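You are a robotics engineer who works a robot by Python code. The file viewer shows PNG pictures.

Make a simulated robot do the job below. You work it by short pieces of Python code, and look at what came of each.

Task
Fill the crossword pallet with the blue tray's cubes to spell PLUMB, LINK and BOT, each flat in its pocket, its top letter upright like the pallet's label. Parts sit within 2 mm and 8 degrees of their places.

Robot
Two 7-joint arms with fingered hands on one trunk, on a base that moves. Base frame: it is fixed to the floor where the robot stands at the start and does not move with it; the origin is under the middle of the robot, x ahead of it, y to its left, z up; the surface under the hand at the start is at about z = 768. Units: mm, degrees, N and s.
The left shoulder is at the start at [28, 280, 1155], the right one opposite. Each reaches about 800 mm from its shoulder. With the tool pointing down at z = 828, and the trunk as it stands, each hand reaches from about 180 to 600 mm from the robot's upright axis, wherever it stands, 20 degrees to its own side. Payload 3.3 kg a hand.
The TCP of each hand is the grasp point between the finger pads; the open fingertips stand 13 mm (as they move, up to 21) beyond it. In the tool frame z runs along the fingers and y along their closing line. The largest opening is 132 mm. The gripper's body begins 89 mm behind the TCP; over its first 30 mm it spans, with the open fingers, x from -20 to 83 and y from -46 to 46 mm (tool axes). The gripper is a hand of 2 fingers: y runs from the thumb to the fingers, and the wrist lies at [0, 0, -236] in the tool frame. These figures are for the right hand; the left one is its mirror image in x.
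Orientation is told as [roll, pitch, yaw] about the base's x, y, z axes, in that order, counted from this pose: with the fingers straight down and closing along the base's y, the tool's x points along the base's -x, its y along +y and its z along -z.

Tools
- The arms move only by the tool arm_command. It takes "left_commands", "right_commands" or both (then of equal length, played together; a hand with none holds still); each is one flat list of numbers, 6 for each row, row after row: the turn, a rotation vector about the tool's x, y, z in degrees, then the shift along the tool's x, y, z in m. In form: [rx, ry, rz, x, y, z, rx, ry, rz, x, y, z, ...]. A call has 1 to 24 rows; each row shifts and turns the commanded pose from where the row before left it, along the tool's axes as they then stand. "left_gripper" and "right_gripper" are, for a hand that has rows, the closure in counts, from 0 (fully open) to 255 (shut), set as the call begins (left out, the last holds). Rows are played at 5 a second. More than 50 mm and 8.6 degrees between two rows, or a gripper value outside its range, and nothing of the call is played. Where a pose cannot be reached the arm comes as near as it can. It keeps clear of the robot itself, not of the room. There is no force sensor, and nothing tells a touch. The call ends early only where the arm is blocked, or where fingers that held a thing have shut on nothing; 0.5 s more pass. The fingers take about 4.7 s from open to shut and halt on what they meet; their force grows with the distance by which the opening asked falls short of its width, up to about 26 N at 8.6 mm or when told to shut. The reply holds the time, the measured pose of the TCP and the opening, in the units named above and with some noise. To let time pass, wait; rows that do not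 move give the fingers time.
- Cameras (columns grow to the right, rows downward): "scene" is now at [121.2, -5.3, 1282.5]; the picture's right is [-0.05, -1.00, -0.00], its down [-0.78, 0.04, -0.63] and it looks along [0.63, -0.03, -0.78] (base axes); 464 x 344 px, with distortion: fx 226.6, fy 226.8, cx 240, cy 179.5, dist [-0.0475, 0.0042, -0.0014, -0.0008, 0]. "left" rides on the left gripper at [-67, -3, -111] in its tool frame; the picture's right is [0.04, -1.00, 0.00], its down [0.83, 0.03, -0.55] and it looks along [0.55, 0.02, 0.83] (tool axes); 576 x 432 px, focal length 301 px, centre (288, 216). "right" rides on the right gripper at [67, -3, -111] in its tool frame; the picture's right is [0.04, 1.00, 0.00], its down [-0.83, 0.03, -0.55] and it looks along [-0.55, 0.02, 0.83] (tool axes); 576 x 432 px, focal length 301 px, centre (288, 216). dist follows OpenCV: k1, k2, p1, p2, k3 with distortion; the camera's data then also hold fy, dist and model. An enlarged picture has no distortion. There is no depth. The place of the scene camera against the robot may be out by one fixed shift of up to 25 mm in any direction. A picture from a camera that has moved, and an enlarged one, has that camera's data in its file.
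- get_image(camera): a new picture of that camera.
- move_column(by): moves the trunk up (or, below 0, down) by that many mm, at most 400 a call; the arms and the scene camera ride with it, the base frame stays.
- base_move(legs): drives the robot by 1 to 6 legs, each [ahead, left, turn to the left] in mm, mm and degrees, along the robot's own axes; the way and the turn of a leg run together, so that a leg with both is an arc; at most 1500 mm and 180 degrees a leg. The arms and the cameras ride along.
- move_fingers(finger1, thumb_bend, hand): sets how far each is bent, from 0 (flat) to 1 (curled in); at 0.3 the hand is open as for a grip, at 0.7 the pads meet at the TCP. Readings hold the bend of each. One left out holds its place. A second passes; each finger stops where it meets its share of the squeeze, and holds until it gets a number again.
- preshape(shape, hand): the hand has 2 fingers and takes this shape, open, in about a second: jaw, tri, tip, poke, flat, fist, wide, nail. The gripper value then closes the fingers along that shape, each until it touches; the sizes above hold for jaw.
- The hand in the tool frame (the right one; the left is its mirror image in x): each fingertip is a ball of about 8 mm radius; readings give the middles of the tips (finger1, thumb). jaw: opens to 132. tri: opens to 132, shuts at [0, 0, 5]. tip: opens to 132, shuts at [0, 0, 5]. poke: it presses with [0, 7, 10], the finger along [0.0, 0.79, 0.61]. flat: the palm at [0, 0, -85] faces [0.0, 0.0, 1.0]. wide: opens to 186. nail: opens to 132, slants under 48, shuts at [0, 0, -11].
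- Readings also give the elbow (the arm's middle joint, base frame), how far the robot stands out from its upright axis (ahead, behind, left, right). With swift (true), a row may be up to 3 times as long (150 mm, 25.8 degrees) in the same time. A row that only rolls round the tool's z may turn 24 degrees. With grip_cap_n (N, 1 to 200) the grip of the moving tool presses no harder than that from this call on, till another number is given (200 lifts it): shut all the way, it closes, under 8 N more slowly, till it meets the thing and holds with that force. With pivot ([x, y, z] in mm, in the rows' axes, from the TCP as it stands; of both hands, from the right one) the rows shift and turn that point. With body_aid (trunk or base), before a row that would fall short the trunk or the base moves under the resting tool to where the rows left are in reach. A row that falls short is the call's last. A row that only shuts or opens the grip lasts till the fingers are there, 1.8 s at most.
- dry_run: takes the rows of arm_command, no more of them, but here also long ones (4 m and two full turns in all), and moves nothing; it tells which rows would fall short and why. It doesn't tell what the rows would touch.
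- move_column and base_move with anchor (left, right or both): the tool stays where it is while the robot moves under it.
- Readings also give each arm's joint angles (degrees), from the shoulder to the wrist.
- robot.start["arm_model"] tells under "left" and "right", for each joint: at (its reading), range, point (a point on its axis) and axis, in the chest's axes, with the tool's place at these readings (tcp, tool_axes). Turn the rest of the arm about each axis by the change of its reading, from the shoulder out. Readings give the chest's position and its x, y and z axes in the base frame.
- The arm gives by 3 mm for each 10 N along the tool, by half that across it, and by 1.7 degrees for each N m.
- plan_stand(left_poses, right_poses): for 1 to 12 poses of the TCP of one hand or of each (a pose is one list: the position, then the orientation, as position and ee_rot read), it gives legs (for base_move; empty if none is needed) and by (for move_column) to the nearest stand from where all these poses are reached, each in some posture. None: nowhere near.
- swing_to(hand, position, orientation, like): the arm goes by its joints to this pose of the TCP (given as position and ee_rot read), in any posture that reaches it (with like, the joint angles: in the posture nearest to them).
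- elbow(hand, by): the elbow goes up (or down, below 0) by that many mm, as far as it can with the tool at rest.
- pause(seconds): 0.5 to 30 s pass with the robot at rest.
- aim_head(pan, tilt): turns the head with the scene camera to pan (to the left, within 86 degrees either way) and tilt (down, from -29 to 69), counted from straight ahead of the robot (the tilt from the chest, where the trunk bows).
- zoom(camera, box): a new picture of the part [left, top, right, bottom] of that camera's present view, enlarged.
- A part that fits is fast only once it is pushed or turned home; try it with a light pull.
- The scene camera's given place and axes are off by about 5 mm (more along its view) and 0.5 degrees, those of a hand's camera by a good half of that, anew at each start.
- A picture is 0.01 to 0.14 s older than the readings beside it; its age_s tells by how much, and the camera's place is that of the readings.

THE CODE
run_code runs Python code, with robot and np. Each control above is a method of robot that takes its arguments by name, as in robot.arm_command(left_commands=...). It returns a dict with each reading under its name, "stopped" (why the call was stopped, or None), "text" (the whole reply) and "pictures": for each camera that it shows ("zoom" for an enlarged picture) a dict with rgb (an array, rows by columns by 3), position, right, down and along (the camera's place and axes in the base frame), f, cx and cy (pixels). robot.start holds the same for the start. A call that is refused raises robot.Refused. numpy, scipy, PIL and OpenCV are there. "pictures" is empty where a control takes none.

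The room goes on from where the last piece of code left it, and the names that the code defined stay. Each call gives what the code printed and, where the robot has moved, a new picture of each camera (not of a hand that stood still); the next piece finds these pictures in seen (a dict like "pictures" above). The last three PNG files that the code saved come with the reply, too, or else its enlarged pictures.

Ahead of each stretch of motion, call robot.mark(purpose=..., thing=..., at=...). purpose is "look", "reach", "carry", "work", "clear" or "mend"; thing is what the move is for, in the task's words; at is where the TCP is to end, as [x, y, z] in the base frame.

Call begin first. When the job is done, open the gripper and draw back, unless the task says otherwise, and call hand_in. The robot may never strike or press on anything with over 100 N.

Request:
begin()

```text
The code runs in /workdir/runs/start0.
time_s: 0.0
left_position: [389.5, 126.5, 1015.4]
left_ee_rot: [-0.1, 0.1, 0.1]
left_grip_width: 131.9
left_shape: jaw
left_bend: [0.3, 0.3]
left_fingertips: [[-0.6, 73.9, 5.4], [-0.1, -75.4, 4.5]]
left_joint angles: [126.8, 10.2, -102.8, 90.6, -83.7, 33.8, -101.6]
left_elbow: [270.1, 306.7, 1315.2]
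right_position: [427.8, -300.3, 1037.3]
right_ee_rot: [0.0, 0.1, 0.0]
right_grip_width: 132.2
right_shape: jaw
right_bend: [0.3, 0.3]
right_fingertips: [[0.9, 74.0, 5.3], [-0.7, -74.0, 4.6]]
right_joint angles: [136.2, 27.5, -123.8, 85.4, -83.8, 38.6, 48.4]
right_elbow: [233.2, -394.1, 1328.2]
trunk travel left (down, up): [-437.0, 324.0]
robot x, y, heading: [2.0, -0.8, 0.1]
stands out: [481.0, 280.0, 364.0, 471.0]
chest position: [14.5, -1.1, 1155.1]
chest axes: [[0.9991, 0.0, -0.0419], [0.0, 1.0, 0.0008], [0.0419, -0.0008, 0.9991]]
head pan, tilt: [-2.6, 50.9]
at 0 s; pictures: scene, right, left
```

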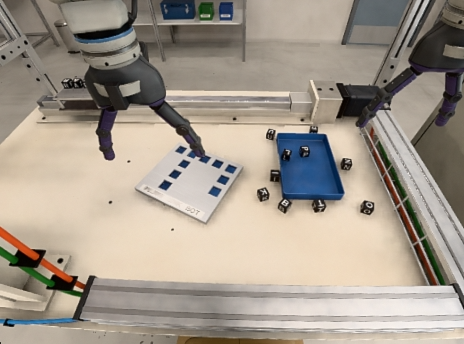

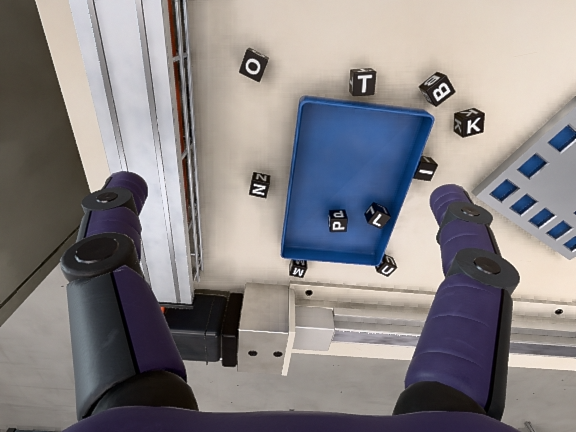

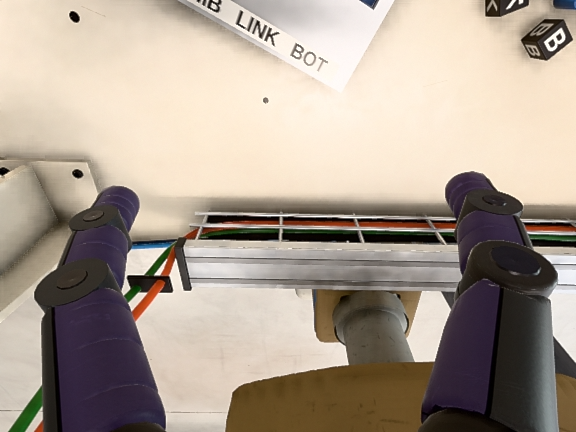

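```python
import numpy as np, cv2, json
from PIL import Image
S=robot.start
print(S.keys())
for k,v in S['pictures'].items():
    print(k,{a:(b if a!='rgb' else b.shape) for a,b in v.items()})
print(S['arm_model'])
z1=robot.zoom(camera='scene',box=[125,130,255,230])
z2=robot.zoom(camera='scene',box=[250,115,390,220])
print(z1['text'])
print({a:(b if a!='rgb' else b.shape) for a,b in z1['pictures']['zoom'].items()})
```

```text
dict_keys(['stopped', 'text', 'time_s', 'left_position', 'left_ee_rot', 'left_grip_width', 'left_shape', 'left_bend', 'left_fingertips', 'left_joint angles', 'left_elbow', 'right_position', 'right_ee_rot', 'right_grip_width', 'right_shape', 'right_bend', 'right_fingertips', 'right_joint angles', 'right_elbow', 'trunk travel left (down, up)', 'robot x, y, heading', 'stands out', 'chest position', 'chest axes', 'head pan, tilt', 'pictures', 'arm_model'])
scene {'position': array([ 121.2,   -5.3, 1282.5]), 'right': array([-4.55e-02, -9.99e-01, -6.00e-04]), 'down': array([-0.7783,  0.0358, -0.6268]), 'along': array([ 0.6262, -0.0281, -0.7792]), 'f': 226.6, 'cx': 240.0, 'cy': 179.5, 'fy': 226.8, 'dist': array([-0.0475,  0.0042, -0.0014, -0.0008,  0.    ]), 'model': 'radial', 'age_s': 0.04, 'rgb': (344, 464, 3)}
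right {'position': array([ 360.8, -303.7, 1147.3]), 'right': array([-0.0417,  0.9992,  0.001 ]), 'down': array([0.8332, 0.0342, 0.552 ]), 'along': array([ 0.5514,  0.0238, -0.8339]), 'f': 301.1, 'cx': 288.0, 'cy': 216.0, 'age_s': 0.025, 'rgb': (432, 576, 3)}
left {'position': array([ 455.7,  123.5, 1125.6]), 'right': array([-4.230e-02, -9.991e-01,  6.000e-04]), 'down': array([-0.8316,  0.0355,  0.5541]), 'along': array([-0.5537,  0.0229, -0.8324]), 'f': 301.1, 'cx': 288.0, 'cy': 216.0, 'age_s': 0.023, 'rgb': (432, 576, 3)}
{'left': {'at': [126.83, 10.18, -102.82, 90.56, -83.73, 33.81, -101.62], 'range': [[-66.0, 170.0], [-23.0, 147.0], [-147.0, 147.0], [2.0, 144.0], [-84.0, 84.0], [-115.0, 115.0], [-172.0, 172.0]], 'point': [[15.3, 215.0, 0.7], [15.3, 281.1, 0.6], [83.9, 296.6, 52.4], [251.7, 305.5, 171.2], [326.2, 119.9, 172.5], [367.3, 127.8, 115.5], [369.8, 127.7, 60.5]], 'axis': [[0.0, -1.0, 0.0008], [-0.6026, 0.0006, 0.798], [-0.7855, -0.1772, -0.593], [0.5563, 0.2178, -0.8019], [-0.7881, -0.1678, -0.5923], [-0.2012, 0.9795, -0.0098], [-0.0448, 0.0008, 0.999]], 'slides': [False, False, False, False, False, False, False], 'tcp': [377.9, 127.6, -120.6], 'tool_axes': [[-0.999, 0.0, -0.0448], [0.0, 1.0, -0.0008], [0.0448, -0.0008, -0.999]]}, 'right': {'at': [136.22, 27.55, -123.81, 85.44, -83.77, 38.57, 48.35], 'range': [[-66.0, 170.0], [-23.0, 147.0], [-147.0, 147.0], [2.0, 144.0], [-84.0, 84.0], [-115.0, 115.0], [-172.0, 172.0]], 'point': [[15.2, -213.3, 1.0], [15.2, -279.3, 1.0], [68.6, -319.7, 57.2], [212.0, -393.0, 185.3], [369.2, -269.6, 193.0], [404.6, -299.0, 139.2], [407.1, -299.1, 84.3]], 'axis': [[0.0, -1.0, 0.0008], [0.7248, -0.0005, -0.6889], [0.6108, -0.462, 0.643], [-0.4249, 0.494, 0.7586], [0.5557, -0.5191, 0.6494], [0.6642, 0.747, 0.0287], [0.0445, -0.0011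, -0.999]], 'slides': [False, False, False, False, False, False, False], 'tcp': [415.1, -299.3, -96.9], 'tool_axes': [[-0.999, 0.0004, -0.0445], [0.0004, 1.0, -0.0011], [0.0445, -0.0011, -0.999]]}}
3.44 times; it has an f, cx and cy of its own
{'position': array([ 121.2,   -5.3, 1282.5]), 'right': array([-4.55e-02, -9.99e-01, -6.00e-04]), 'down': array([-0.7783,  0.0358, -0.6268]), 'along': array([ 0.6262, -0.0281, -0.7792]), 'f': 778.7, 'cx': 406.4, 'cy': 171.6, 'age_s': 0.04, 'rgb': (348, 464, 3)}
at 0 s; pictures: 002_zoom.png, 003_zoom.png
```

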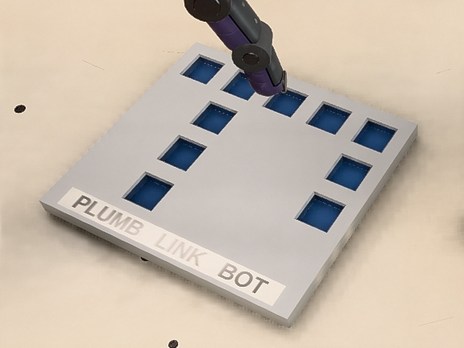

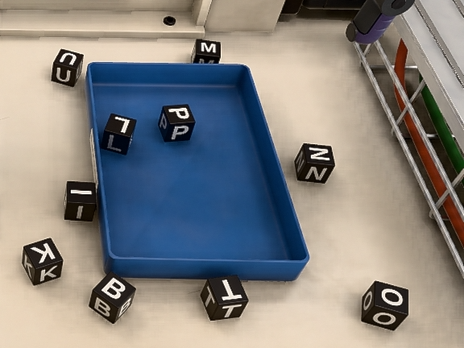

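```python
def Z(cam,box):
    return robot.zoom(camera=cam,box=[int(b) for b in box])['pictures']['zoom']
def save(p,name,s=1):
    im=Image.fromarray(p['rgb'] if isinstance(p,dict) else p)
    if s!=1: im=im.resize((int(im.width*s),int(im.height*s)),Image.LANCZOS)
    im.save(name)
a=Z('scene',[30,50,120,118]); save(a,'a.png',2)
b=Z('right',[220,30,510,290]); save(b,'b.png',2)
c=Z('right',[440,90,576,270]); save(c,'c.png',2)
```

```text
at 0 s; pictures: a.png, b.png, c.png
```

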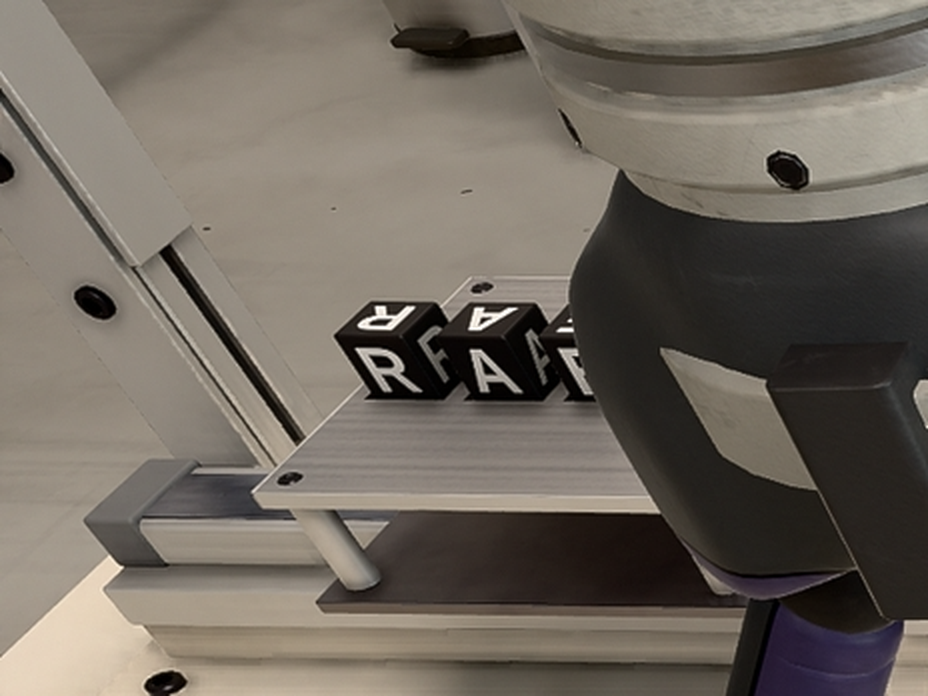

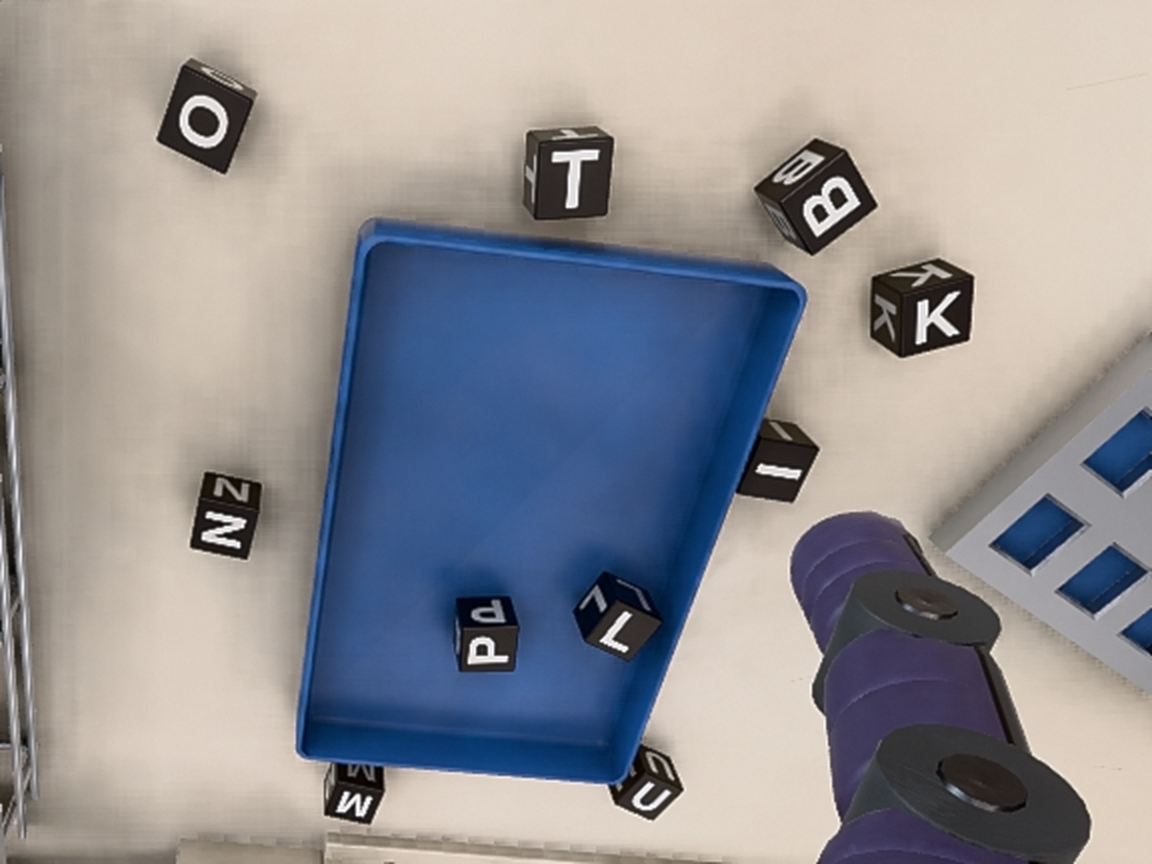

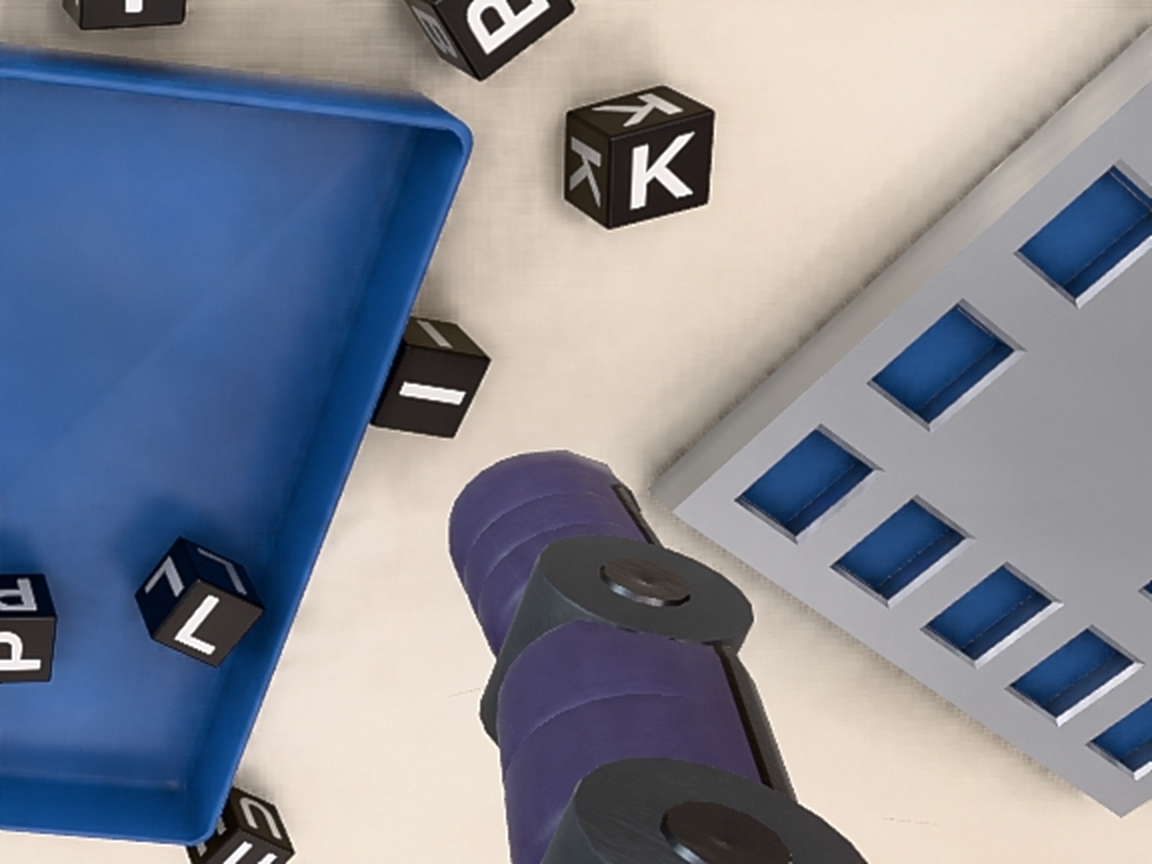

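```python
def ray(p,u,v):
    if p.get('dist') is not None:
        K=np.array([[p['f'],0,p['cx']],[0,p['fy'],p['cy']],[0,0,1]])
        x,y=cv2.undistortPoints(np.array([[[u,v]]],float),K,np.array(p['dist']))[0,0]
    else:
        x,y=(u-p['cx'])/p['f'],(v-p['cy'])/p['f']
    d=p['along']+x*p['right']+y*p['down']
    return np.array(p['position'],float),d/np.linalg.norm(d)
def onz(p,u,v,z):
    o,d=ray(p,u,v); return o+d*(z-o[2])/d[2]
def proj(p,X):
    X=np.atleast_2d(X)-p['position']
    x=X@p['right'];y=X@p['down'];z=X@p['along']
    x=x/z;y=y/z
    if p.get('dist') is not None:
        k1,k2,p1,p2,k3=p['dist'];r=x*x+y*y;g=1+k1*r+k2*r*r+k3*r**3
        x,y=x*g+2*p1*x*y+p2*(r+2*x*x),y*g+p1*(r+2*y*y)+2*p2*x*y
    return np.stack([x*p['f']+p['cx'],y*p.get('fy',p['f'])+p['cy']],1)
def tri(rs):
    A=np.zeros((3,3));B=np.zeros(3)
    for o,d in rs:
        M=np.eye(3)-np.outer(d,d);A+=M;B+=M@o
    X=np.linalg.solve(A,B)
    return X,[np.linalg.norm(np.cross(X-o,d)) for o,d in rs]
np.set_printoptions(precision=1,suppress=True)
s2=z2['pictures']['zoom']; s1=z1['pictures']['zoom']
sc=dict(U=(68,59),M=(208,48),L=(121,125),P=(178,113),N=(321,154),I=(80,193),K=(42,253),B=(115,288),T=(228,291),O=(391,297))
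rc=dict(U=(649,798),M=(354,805),L=(620,632),P=(487,651),N=(223,531),I=(778,471),K=(937,319),B=(831,206),T=(574,179),O=(203,121))
for k in sc:
    r1=ray(s2,*sc[k]); r2=ray(b,rc[k][0]/2,rc[k][1]/2)
    X,e=tri([r1,r2])
    print(k,X,np.array(e),onz(s2,*sc[k],790),onz(b,rc[k][0]/2,rc[k][1]/2,790))
print({a:(v if a!='rgb' else v.shape) for a,v in b.items()})
sP=Z('scene',[130,135,250,225]); save(sP,'a.png',3)
lP=Z('left',[170,0,400,110]); save(lP,'b.png',2)
lC=Z('left',[470,0,576,80]); save(lC,'c.png',2)
```

```text
U [ 689.6 -133.   805.3] [6.5 6.5] [ 718.  -136.8  790. ] [ 695.4 -129.4  790. ]
M [ 690.4 -272.6  814.1] [5.9 5.9] [ 729.1 -287.   790. ] [ 705.9 -272.4  790. ]
L [ 591.5 -168.5  809.9] [5.1 5.1] [ 618.4 -174.7  790. ] [ 599.  -163.7  790. ]
P [ 601.1 -222.7  813.2] [5.3 5.3] [ 632.4 -233.   790. ] [ 611.4 -219.8  790. ]
N [ 541.2 -331.1  821.3] [1.9 1.9] [ 572.1 -352.8  790. ] [ 556.5 -334.6  790. ]
I [ 519.5 -121.4  802.6] [4.3 4.3] [ 535.2 -123.4  790. ] [ 520.9 -117.8  790. ]
K [460.3 -82.3 800.4] [3.7 3.7] [471.8 -82.6 790. ] [459.8 -78.4 790. ]
B [ 423.2 -134.2  804.5] [2.3 2.3] [ 434.8 -137.2  790. ] [ 423.8 -128.6  790. ]
T [ 417.2 -219.9  805.7] [0.9 0.9] [ 427.9 -226.6  790. ] [ 419.  -216.6  790. ]
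O [ 403.2 -337.4  812.9] [0.7 0.7] [ 416.4 -354.   790. ] [ 406.7 -339.2  790. ]
{'position': array([ 360.8, -303.7, 1147.3]), 'right': array([-0.,  1.,  0.]), 'down': array([0.8, 0. , 0.6]), 'along': array([ 0.6,  0. , -0.8]), 'f': 500.3, 'cx': 160.1, 'cy': 309.0, 'age_s': 0.025, 'rgb': (432, 576, 3)}
at 0 s; pictures: a.png, b.png, c.png
```

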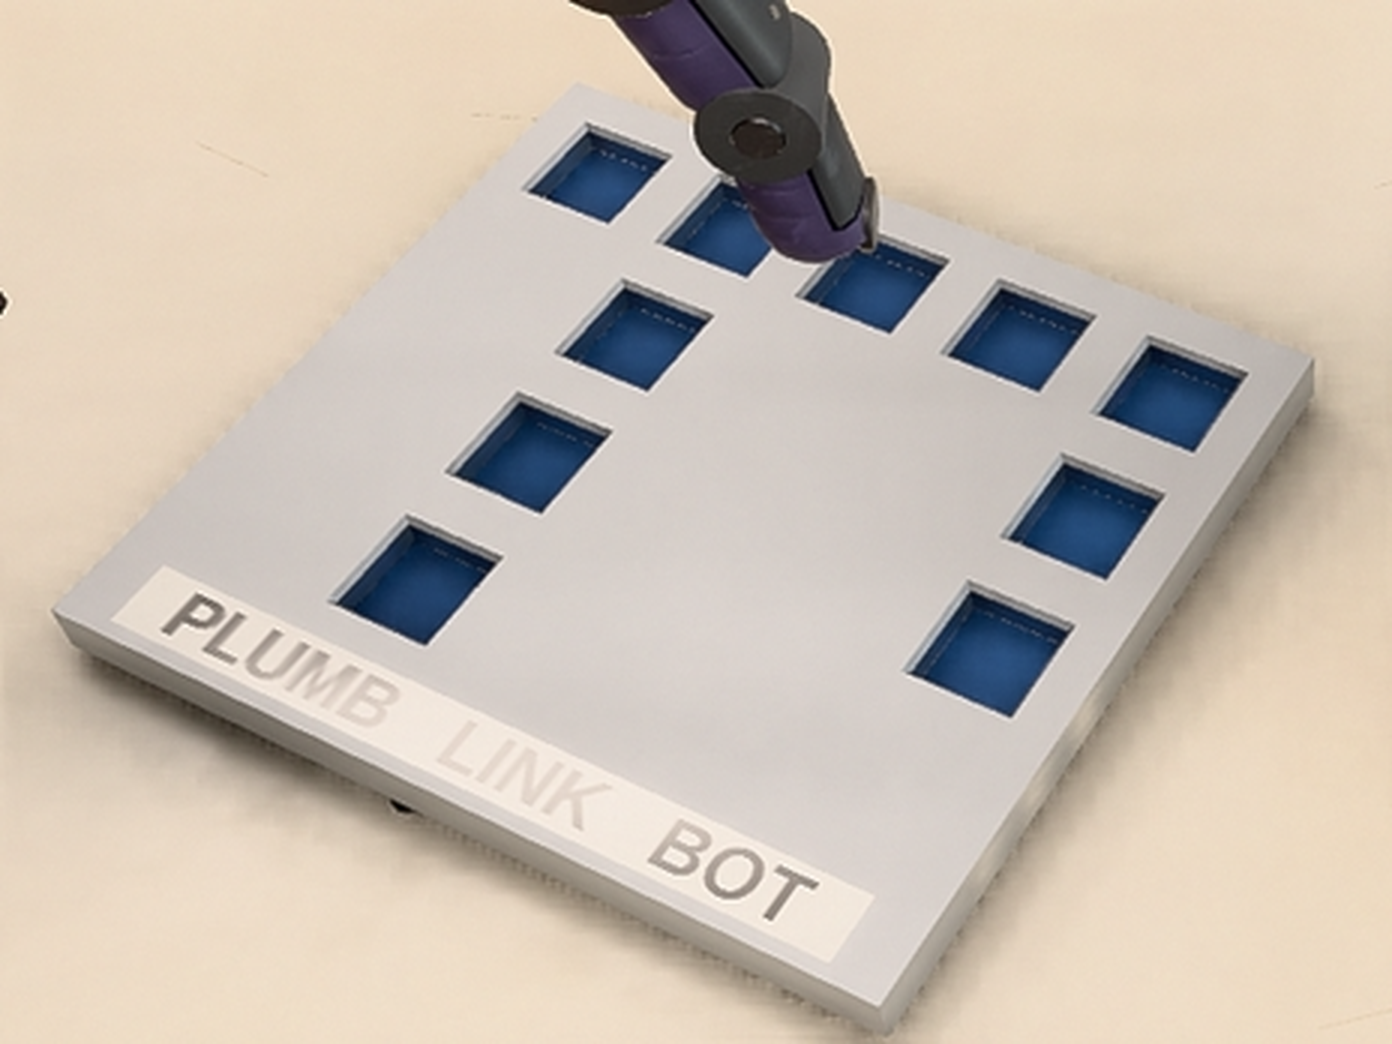

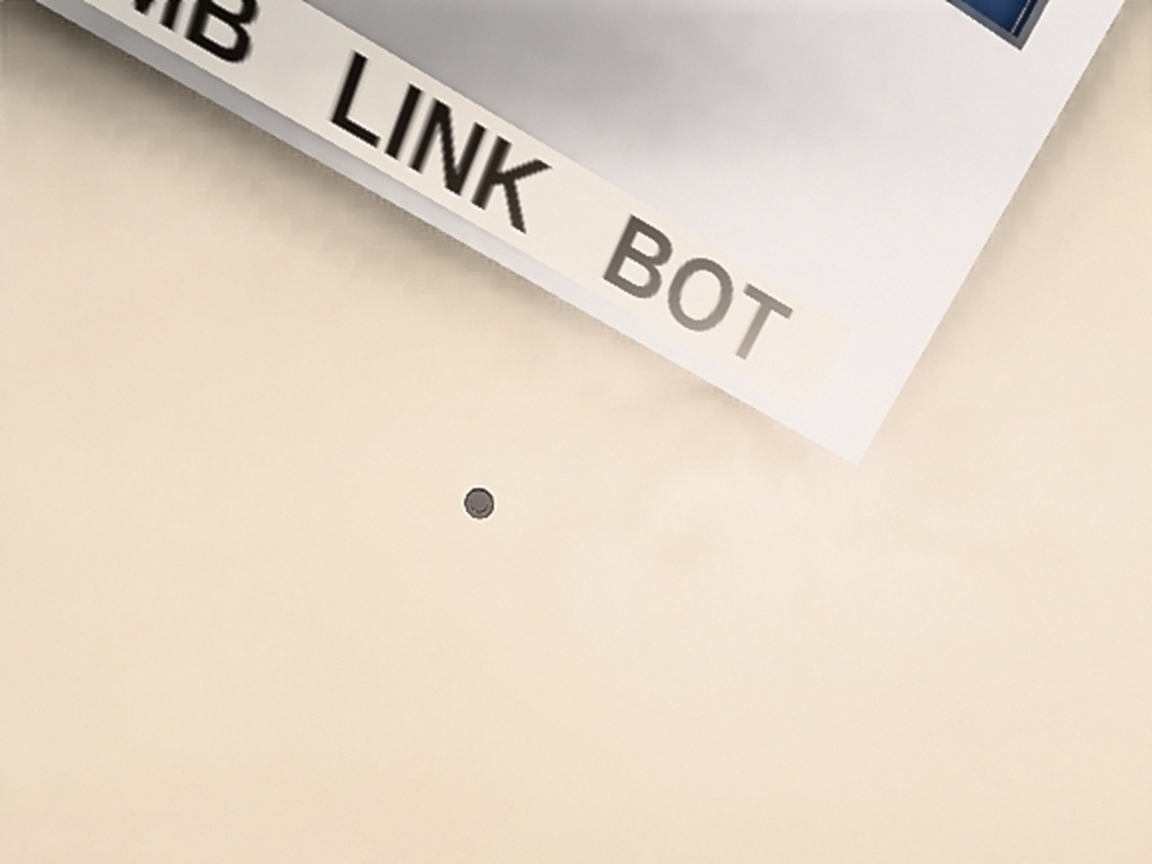

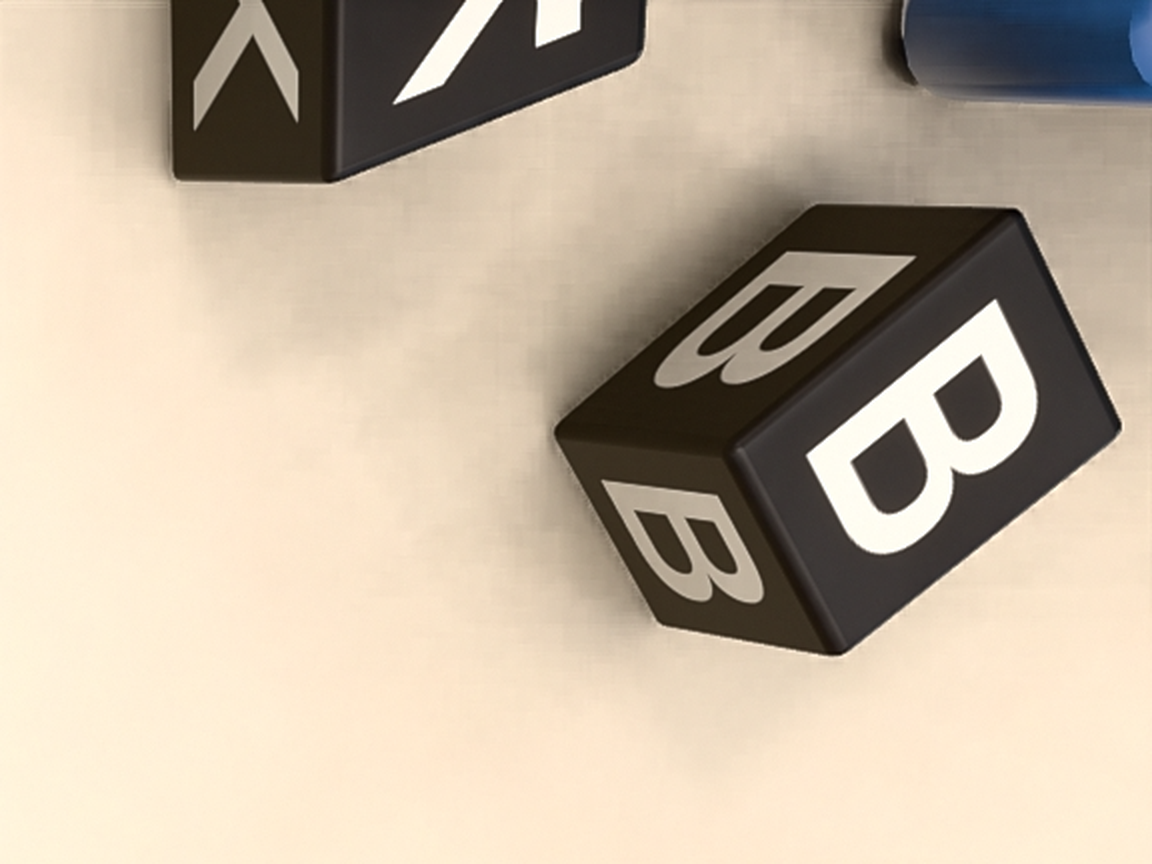

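```python
S0=S['pictures']
def zoomat(cam,p,X,mag=6):
    u,v=proj(p,X)[0]
    H,W=p['rgb'].shape[:2]
    w,h=W/mag,H/mag
    l=min(max(u-w/2,0),W-w); t=min(max(v-h/2,0),H-h)
    return Z(cam,[l,t,l+w,t+h])
L='PLUMBINKOT'
ZS={};ZR={}
for k in L:
    ZS[k]=zoomat('scene',S0['scene'],onz(s2,*sc[k],790),10)
    ZR[k]=zoomat('right',S0['right'],onz(b,rc[k][0]/2,rc[k][1]/2,790),8)
def montage(ims,cols,name):
    ims=[i['rgb'] if isinstance(i,dict) else i for i in ims]
    H=max(i.shape[0] for i in ims);W=max(i.shape[1] for i in ims)
    rows=(len(ims)+cols-1)//cols
    M=np.zeros((H*rows,W*cols,3),np.uint8)
    for n,i in enumerate(ims):
        M[n//cols*H:n//cols*H+i.shape[0],n%cols*W:n%cols*W+i.shape[1]]=i
    Image.fromarray(M).save(name)
montage([ZS[k] for k in L],4,'a.png')
montage([ZR[k] for k in L[:6]],3,'b.png')
montage([ZR[k] for k in L[6:]],2,'c.png')
```

```text
at 0 s; pictures: a.png, b.png, c.png
```

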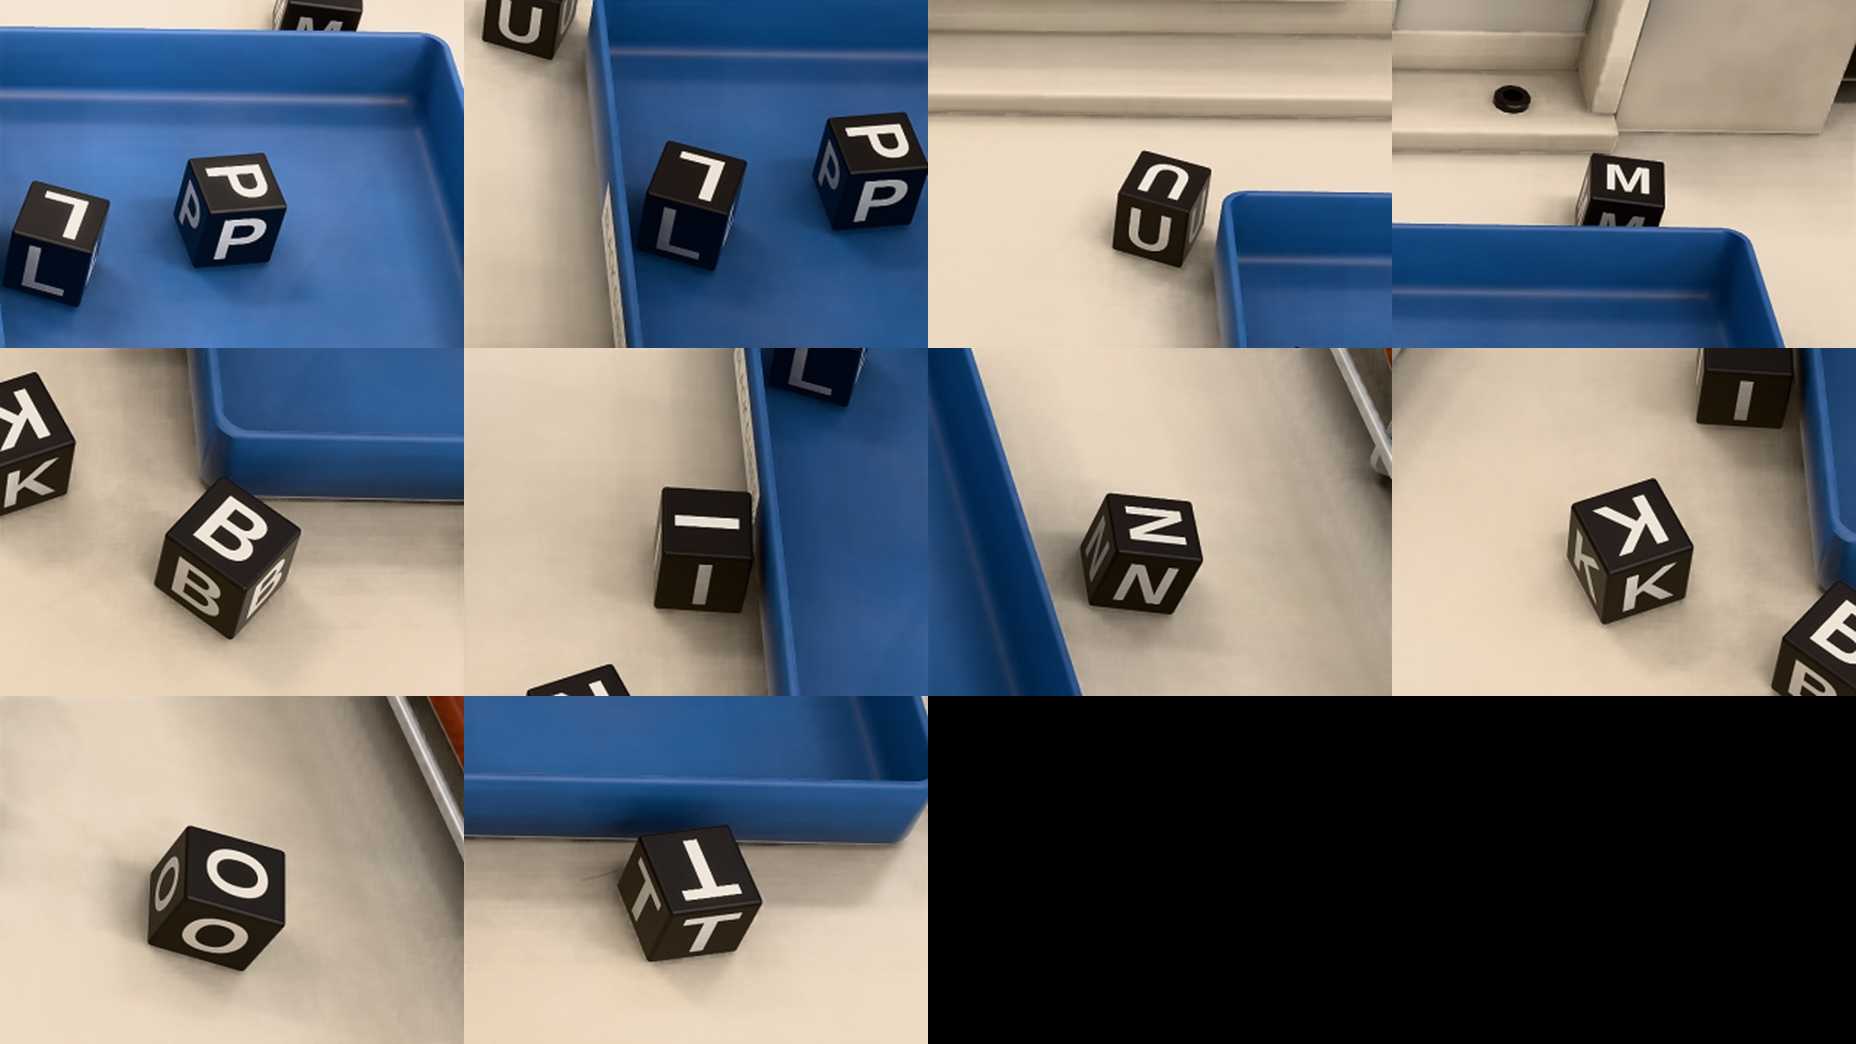

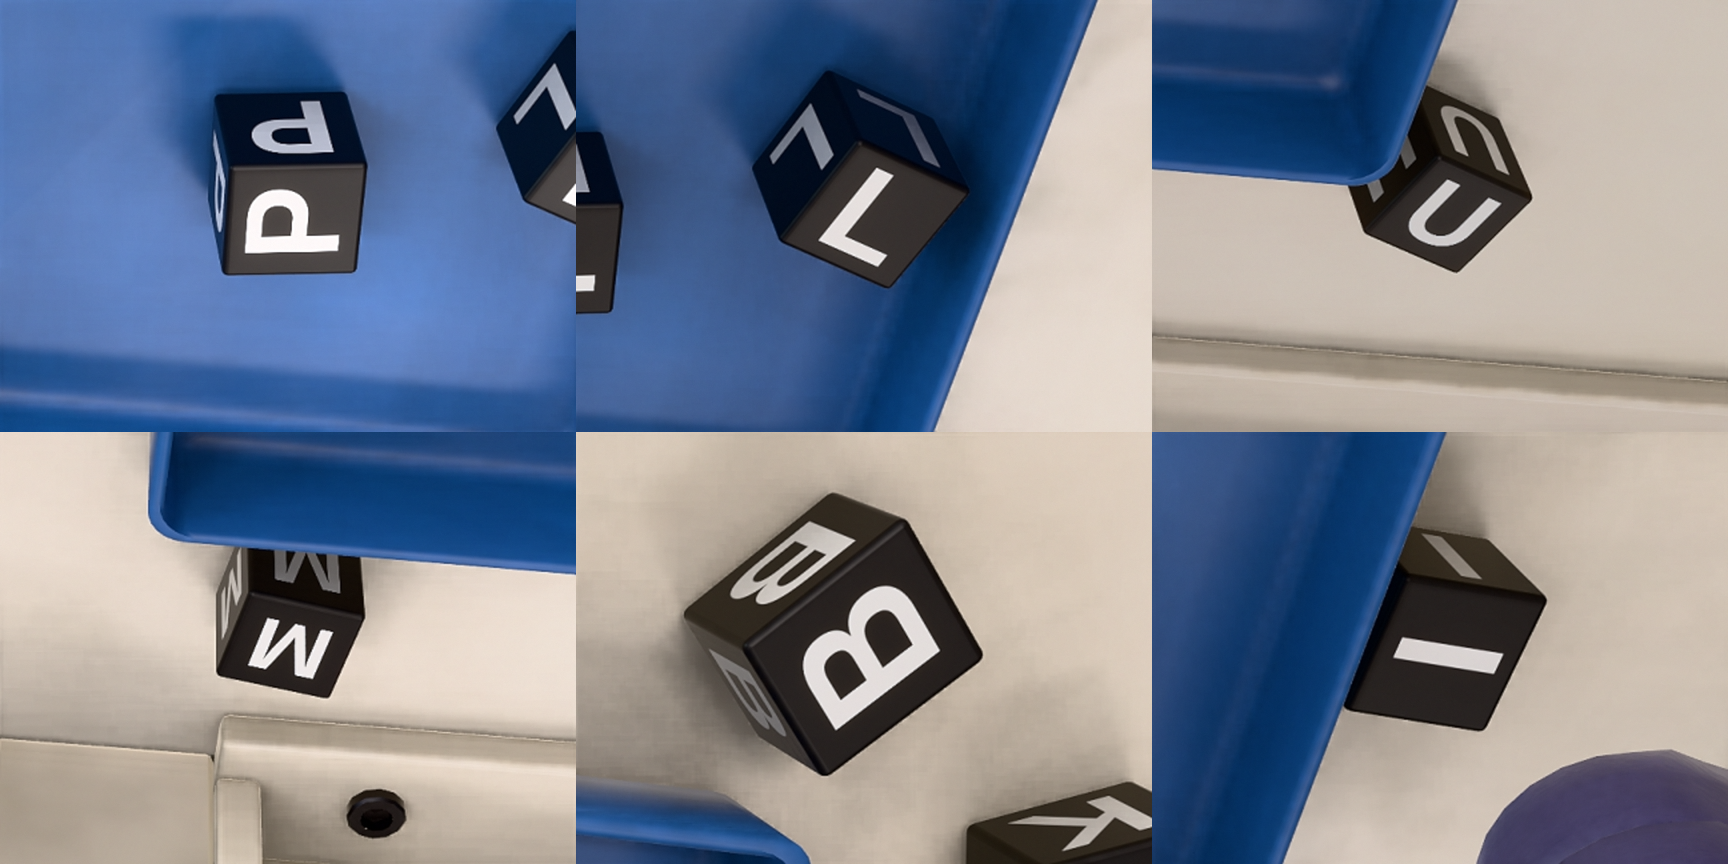

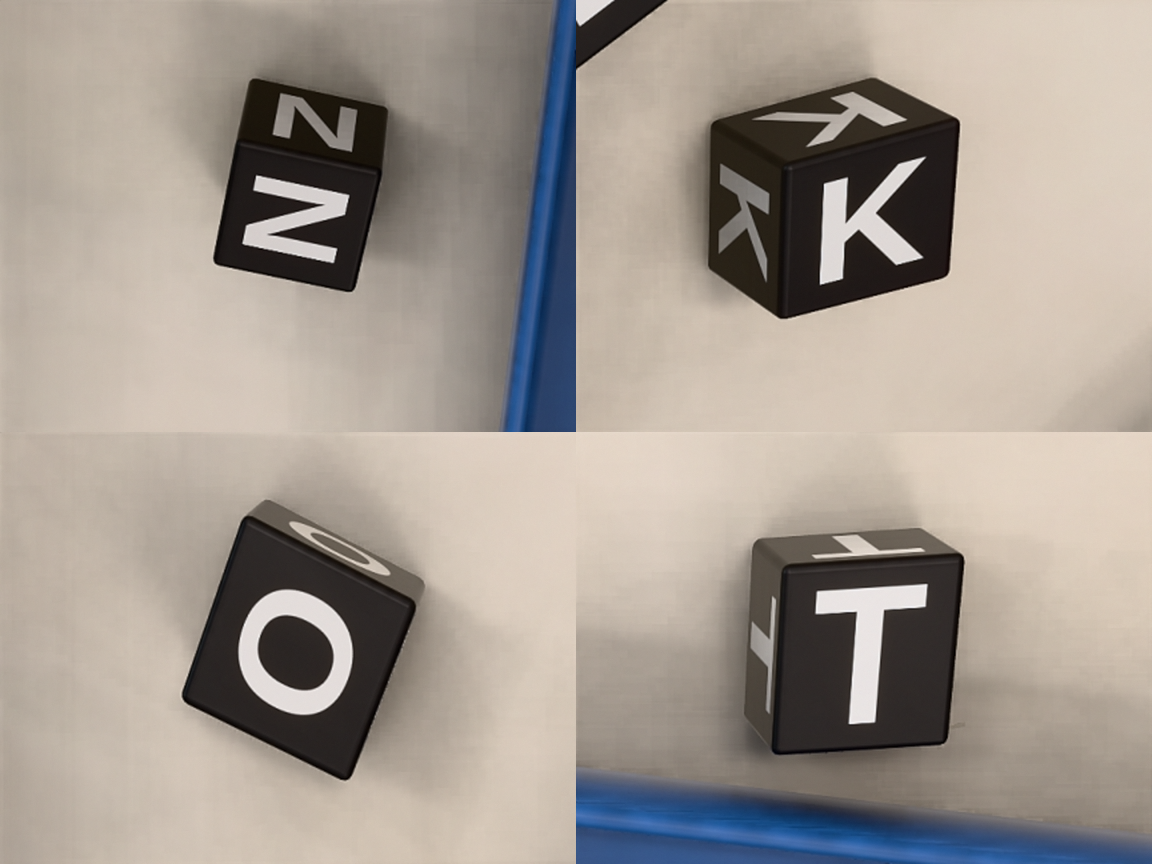

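```python
from scipy.optimize import least_squares
from scipy.spatial.transform import Rotation as Ro
sT=dict(P=[(188,157),(267,152),(287,205),(204,211)],L=[(667,141),(747,158),(732,214),(648,195)],U=[(1143,150),(1211,166),(1192,210),(1121,193)],M=[(1591,153),(1664,161),(1665,205),(1589,197)],B=[(222,477),(301,528),(245,594),(165,539)],I=[(662,487),(752,491),(753,557),(661,552)],N=[(1107,492),(1193,501),(1203,562),(1113,553)],K=[(1568,503),(1655,477),(1694,545),(1604,573)],O=[(188,825),(285,849),(285,925),(184,899)],T=[(638,836),(728,824),(762,902),(669,915)])
sB=dict(P=[(194,268),(270,263),(174,215)],L=[(638,251),(716,270)],U=[(1113,249),(1181,267)],M=[],B=[(154,586),(231,639),(286,574)],I=[(654,607),(741,613)],N=[(1089,605),(1173,614),(1080,545)],K=[(1567,555),(1603,624),(1688,596)],O=[(148,944),(244,971),(151,871)],T=[(617,884),(648,962),(735,950)])
rT=dict(P=[(229,165),(368,162),(356,273),(223,275)],L=[(860,140),(970,189),(890,289),(779,238)],U=[(1438,155),(1533,197),(1458,273),(1364,232)],M=[(250,592),(365,613),(329,698),(216,675)],B=[(905,517),(984,656),(825,777),(744,647)],I=[(1407,573),(1547,599),(1484,731),(1344,708)],N=[(238,141),(381,168),(353,292),(213,264)],K=[(783,165),(961,119),(948,276),(780,319)],O=[(246,515),(416,603),(349,781),(181,699)],T=[(783,564),(965,553),(947,744),(773,755)])
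rB=dict(P=[(215,93),(346,91)],L=[(828,70),(752,168)],U=[],M=[],B=[(834,491),(683,613)],I=[],N=[(251,78),(388,106)],K=[(711,122),(874,77),(708,268)],O=[],T=[(753,539),(922,527)])
# letter-up direction guesses (deg, base frame)
up0=dict(P=-85,L=70,U=160,M=-8,B=-40,I=-92,N=-98,K=-162,O=-110,T=-173)
def Rz(a):
    a=np.radians(a);return np.array([[np.cos(a),-np.sin(a),0],[np.sin(a),np.cos(a),0],[0,0,1]])
CC=np.array([[sx,sy,sz] for sz in (1,-1) for sx,sy in ((1,1),(1,-1),(-1,-1),(-1,1))],float)
cub0={}
for i,k in enumerate(L):
    pts=np.array([onz(ZR[k],u%576,v%432,792) for u,v in rT[k]])
    c0=pts.mean(0); e=np.roll(pts,-1,0)-pts
    ang=np.degrees(np.angle(np.sum(np.exp(4j*np.arctan2(e[:,1],e[:,0]))))/4)
    ang+=90*np.round((up0[k]-ang)/90)
    cub0[k]=[c0[0],c0[1],ang]
    print(k,c0,np.linalg.norm(e,axis=1),round(ang,1))
pk=dict(P=(0,0),L=(1,0),U=(2,0),M=(3,0),B=(4,0),I=(1,1),N=(1,2),K=(1,3),O=(4,1),T=(4,2))
sPk=dict(P=[(586,122),(672,153),(608,224),(522,191)],L=[None,None,(746,277),(655,241)],U=[None,(950,258),(890,334),(795,295)],M=[(1001,278),(1097,314),(1040,392),(941,352)],B=[(1150,334),(1249,373),(1195,454),(1092,412)],I=[(624,279),(715,314),(647,391),(555,352)],N=[(520,391),(614,429),(542,514),(445,472)],K=[(409,514),(505,556),(426,646),(328,601)],O=[(1063,452),(1166,493),(1106,580),(1001,537)],T=[(970,579),(1076,622),(1013,718),(903,671)])
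rPk=dict(T=[(1077,306),(1016,254),(1115,160),None],O=[(928,430),(867,382),(961,298),(1026,350)],B=[(796,542),(735,499),(820,425),(884,469)],M=[(890,606),(831,566),(917,495),(974,537)],U=[(977,666),(921,628),(1006,562),(1063,603)],L=[(1060,724),(1007,687),(1090,624),(1144,664)],P=[(1136,779),(1087,743),None,None])
for k in rPk:
    print(k,[onz(c,q[0]/2,q[1]/2,782)[:2] for q in rPk[k] if q])
print(onz(lP,858/2,465/2,782),onz(lP,511,25,782))
```

```text
P [ 609.1 -219.6  792. ] [24.7 24.5 24.4 24.4] -86.2
L [ 597. -163.  792.] [23.6 24.2 24.6 23.6] 65.7
U [ 692.8 -130.4  792. ] [23.8 23.8 24.  23.6] 154.1
M [ 702.5 -272.6  792. ] [23.7 24.4 24.1 23.7] -13.0
B [ 422.8 -130.6  792. ] [23.9 24.  23.7 24.1] -45.0
I [ 520. -119.  792.] [23.8 23.7 24.4 24.1] -97.9
N [ 554.4 -334.   792. ] [23.8 24.3 24.1 23.8] -100.7
K [458.9 -80.  792. ] [24.5 23.8 24.  24. ] -161.7
O [ 406.5 -338.5  792. ] [23.9 23.9 24.3 24.1] -112.7
T [ 418.8 -217.1  792. ] [24.3 24.3 24.2 24.4] -174.2
T [array([492.5,  51.3]), array([479.1,  27.6]), array([454.1,  39.9])]
O [array([530.2,  29.4]), array([516.5,   5.5]), array([491.6,  19.3]), array([505.4,  44.3])]
B [array([567.7,   8.2]), array([554.2, -15.7]), array([529.9,  -1.7]), array([542.8,  22.8])]
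M [array([588.8,  46.5]), array([575.5,  22.2]), array([550.7,  36.3]), array([563.9,  59.8])]
U [array([609.8,  84.3]), array([596.4,  59.9]), array([572. ,  73.7]), array([585.6,  98.5])]
L [array([631.2, 122.5]), array([617.4,  97.8]), array([592.8, 110.9]), array([606.9, 136. ])]
P [array([652.7, 159.8]), array([638.5, 135.4])]
[384.   68.8 782. ] [456.6  42.1 782. ]
at 0 s; pictures: none, as the robot has not moved
```

```python
R0=np.diag([-1.,1,-1])
def Rof(rpy): return Ro.from_euler('xyz',rpy,degrees=True).as_matrix()@R0
def rpyof(R): return Ro.from_matrix(R@R0.T).as_euler('xyz',degrees=True)
def corr(p,e):
    # e: shift (camera axes, mm), rotvec (camera axes, deg)
    R=np.stack([p['right'],p['down'],p['along']],1)
    u,_,vt=np.linalg.svd(R);R=u@vt
    q=dict(p); q['position']=np.array(p['position'])+R@e[:3]
    R2=R@Ro.from_rotvec(e[3:6],degrees=True).as_matrix()
    q['right'],q['down'],q['along']=R2.T
    return q
def cubepts(x,y,a,ztop,s=24): return (CC*s/2)@Rz(a).T+[x,y,ztop-s/2]
def palpt(pal,col,row,du=0,dv=0,dz=0):
    # pal: x,y (pocket P), up angle, ztop, pitch ; du right, dv up
    R=Rz(pal[2]); return np.array([pal[0],pal[1],pal[3]+dz])+R@np.array([-row*pal[4]+dv,-(col*pal[4]+du),0])
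sg=[(-1,1),(1,1),(1,-1),(-1,-1)]
obs=[] # cam, pic, uv, key
def assign(cam,pic,uvs,k,top,shift):
    P=proj(pic,cubepts(*cub0[k],792))+shift
    for uv in uvs:
        idx=range(4) if top else range(4,8)
        j=min(idx,key=lambda j:np.linalg.norm(P[j]-uv))
        obs.append((cam,pic,np.array(uv,float),('c',k,j)))
for k in L:
    for cam,pic,T_,B_,w,h in (('scene',ZS[k],sT,sB,464,348),('right',ZR[k],rT,rB,576,432)):
        t=[(u%w,v%h) for u,v in T_[k]];bb=[(u%w,v%h) for u,v in B_[k]]
        sh=np.mean(t,0)-proj(pic,cubepts(*cub0[k],792))[:4].mean(0)
        assign(cam,pic,t,k,True,sh);assign(cam,pic,bb,k,False,sh)
t=np.array([(1018,207),(1124,430),(838,658),(730,447)])/2
sh=t.mean(0)-proj(lC,cubepts(*cub0['B'],792))[:4].mean(0)
assign('left',lC,t,'B',True,sh);assign('left',lC,np.array([(813,204),(553,433),(660,625)])/2,'B',False,sh)
for k in sPk:
    for j,q in enumerate(sPk[k]):
        if q: obs.append(('scene',sP,np.array(q)/3,('p',k,j)))
for k in rPk:
    for j,q in enumerate(rPk[k]):
        if q: obs.append(('right',c,np.array(q)/2,('p',k,j)))
obs.append(('left',lP,np.array([511,25.]),('p','T',2)))
for j,q in enumerate([(578,82),(1314,357),(880,1007),(51,611)]): obs.append(('scene',sP,np.array(q)/3,('e',j)))
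obs.append(('scene',sP,np.array([885,1036])/3,('eb',2)))
obs.append(('right',c,np.array([673,513])/2,('e',1)));obs.append(('right',c,np.array([1122,816])/2,('e',0)));obs.append(('right',c,np.array([650,490])/2,('eb',1)))
obs.append(('left',lP,np.array([858,465])/2,('e',2)))
def unpack(x):
    d=dict(scene=x[0:6],right=x[6:12],left=x[12:18],zt=x[18],s=x[19],dz=x[20],pal=x[21:26],w=x[26],m=x[27:30])
    d['cub']={k:x[30+3*i:33+3*i] for i,k in enumerate(L)}
    return d
def point(d,key):
    if key[0]=='c': return cubepts(*d['cub'][key[1]],d['zt']+d['s']+(d['dz'] if key[1] in 'PL' else 0),d['s'])[key[2]]
    if key[0]=='p': return palpt(d['pal'],*pk[key[1]],sg[key[2]][0]*d['w']/2,sg[key[2]][1]*d['w']/2)
    m=d['m'];j=key[1]
    X=palpt(d['pal'],(0,4,4,0)[j],(0,0,3,3)[j],sg[j][0]*m[0],m[1] if j<2 else -m[2])
    if key[0]=='eb': X[2]=d['zt']
    return X
def res(x):
    d=unpack(x);r=[];cache={}
    for cam,pic,uv,key in obs:
        if id(pic) not in cache: cache[id(pic)]=corr(pic,d[cam])
        r+=list((proj(cache[id(pic)],point(d,key))[0]-uv)/(1.2 if key[0]=='c' else .7))
    r+=list(d['scene'][:3]/15)+list(d['scene'][3:]/.5)
    for cam in('right','left'): r+=list(d[cam][:3]/3)+list(d[cam][3:]/.3)
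    r.append((d['zt']-768)/2)
    return np.array(r)
x0=np.r_[np.zeros(18),768,24,2,633,155,-29.5,782,43.5,28,25,25,45,np.concatenate([cub0[k] for k in L])]
sol=least_squares(res,x0,loss='soft_l1')
D=unpack(sol.x)
np.set_printoptions(precision=2,suppress=True)
for k,v in D.items(): print(k,v)
print(np.sqrt(np.mean(sol.fun**2)),np.abs(sol.fun).max())
print(np.sqrt(np.diag(np.linalg.inv(sol.jac.T@sol.jac)))[:33])
for k in L: print(k,palpt(D['pal'],*pk[k]))
t1=Z('scene',[265,120,355,210]); save(t1,'a.png',3)
t2=Z('right',[265,85,450,275]); save(t2,'b.png',2)
t3=Z('scene',[250,0,464,160]); save(t3,'c.png',3)
```

```text
scene [-0.01  4.31  9.9  -0.37 -0.35 -0.03]
right [-0.04  1.83 -4.12 -0.24 -0.09  0.05]
left [-0.04 -1.59  3.2  -0.01  0.   -0.01]
zt 768.0334168753985
s 24.249143389958572
dz 4.016144641243935
pal [637.63 158.66 -29.27 783.37  43.78]
w 28.749152193259807
m [26.2  26.7  45.98]
cub {'P': array([ 610.87, -220.  ,  -86.57]), 'L': array([ 598.82, -163.3 ,   66.73]), 'U': array([ 699.1 , -128.57,  154.57]), 'M': array([ 708.97, -272.86,  -13.45]), 'B': array([ 424.68, -128.86,  -45.02]), 'I': array([ 523.28, -117.05,  -97.81]), 'N': array([ 557.91, -335.06, -101.13]), 'K': array([ 461.32,  -77.65, -161.59]), 'O': array([ 407.76, -339.38, -112.76]), 'T': array([ 420.41, -216.47, -174.12])}
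0.9933460841862076 5.27063565673501
[2.59 2.62 4.48 0.07 0.14 0.16 2.67 2.78 3.16 0.09 0.13 0.17 2.65 2.85
 3.04 0.22 0.21 0.21 1.86 0.18 0.28 3.54 2.98 0.21 1.85 0.33 0.24 0.33
 0.34 0.47 3.32 2.53 0.42]
P [637.63 158.66 783.37]
L [616.23 120.47 783.37]
U [594.83  82.28 783.37]
M [573.42  44.1  783.37]
B [552.02   5.91 783.37]
I [578.04 141.87 783.37]
N [539.86 163.28 783.37]
K [501.67 184.68 783.37]
O [513.83  27.31 783.37]
T [475.64  48.72 783.37]
at 0 s; pictures: a.png, b.png, c.png
```

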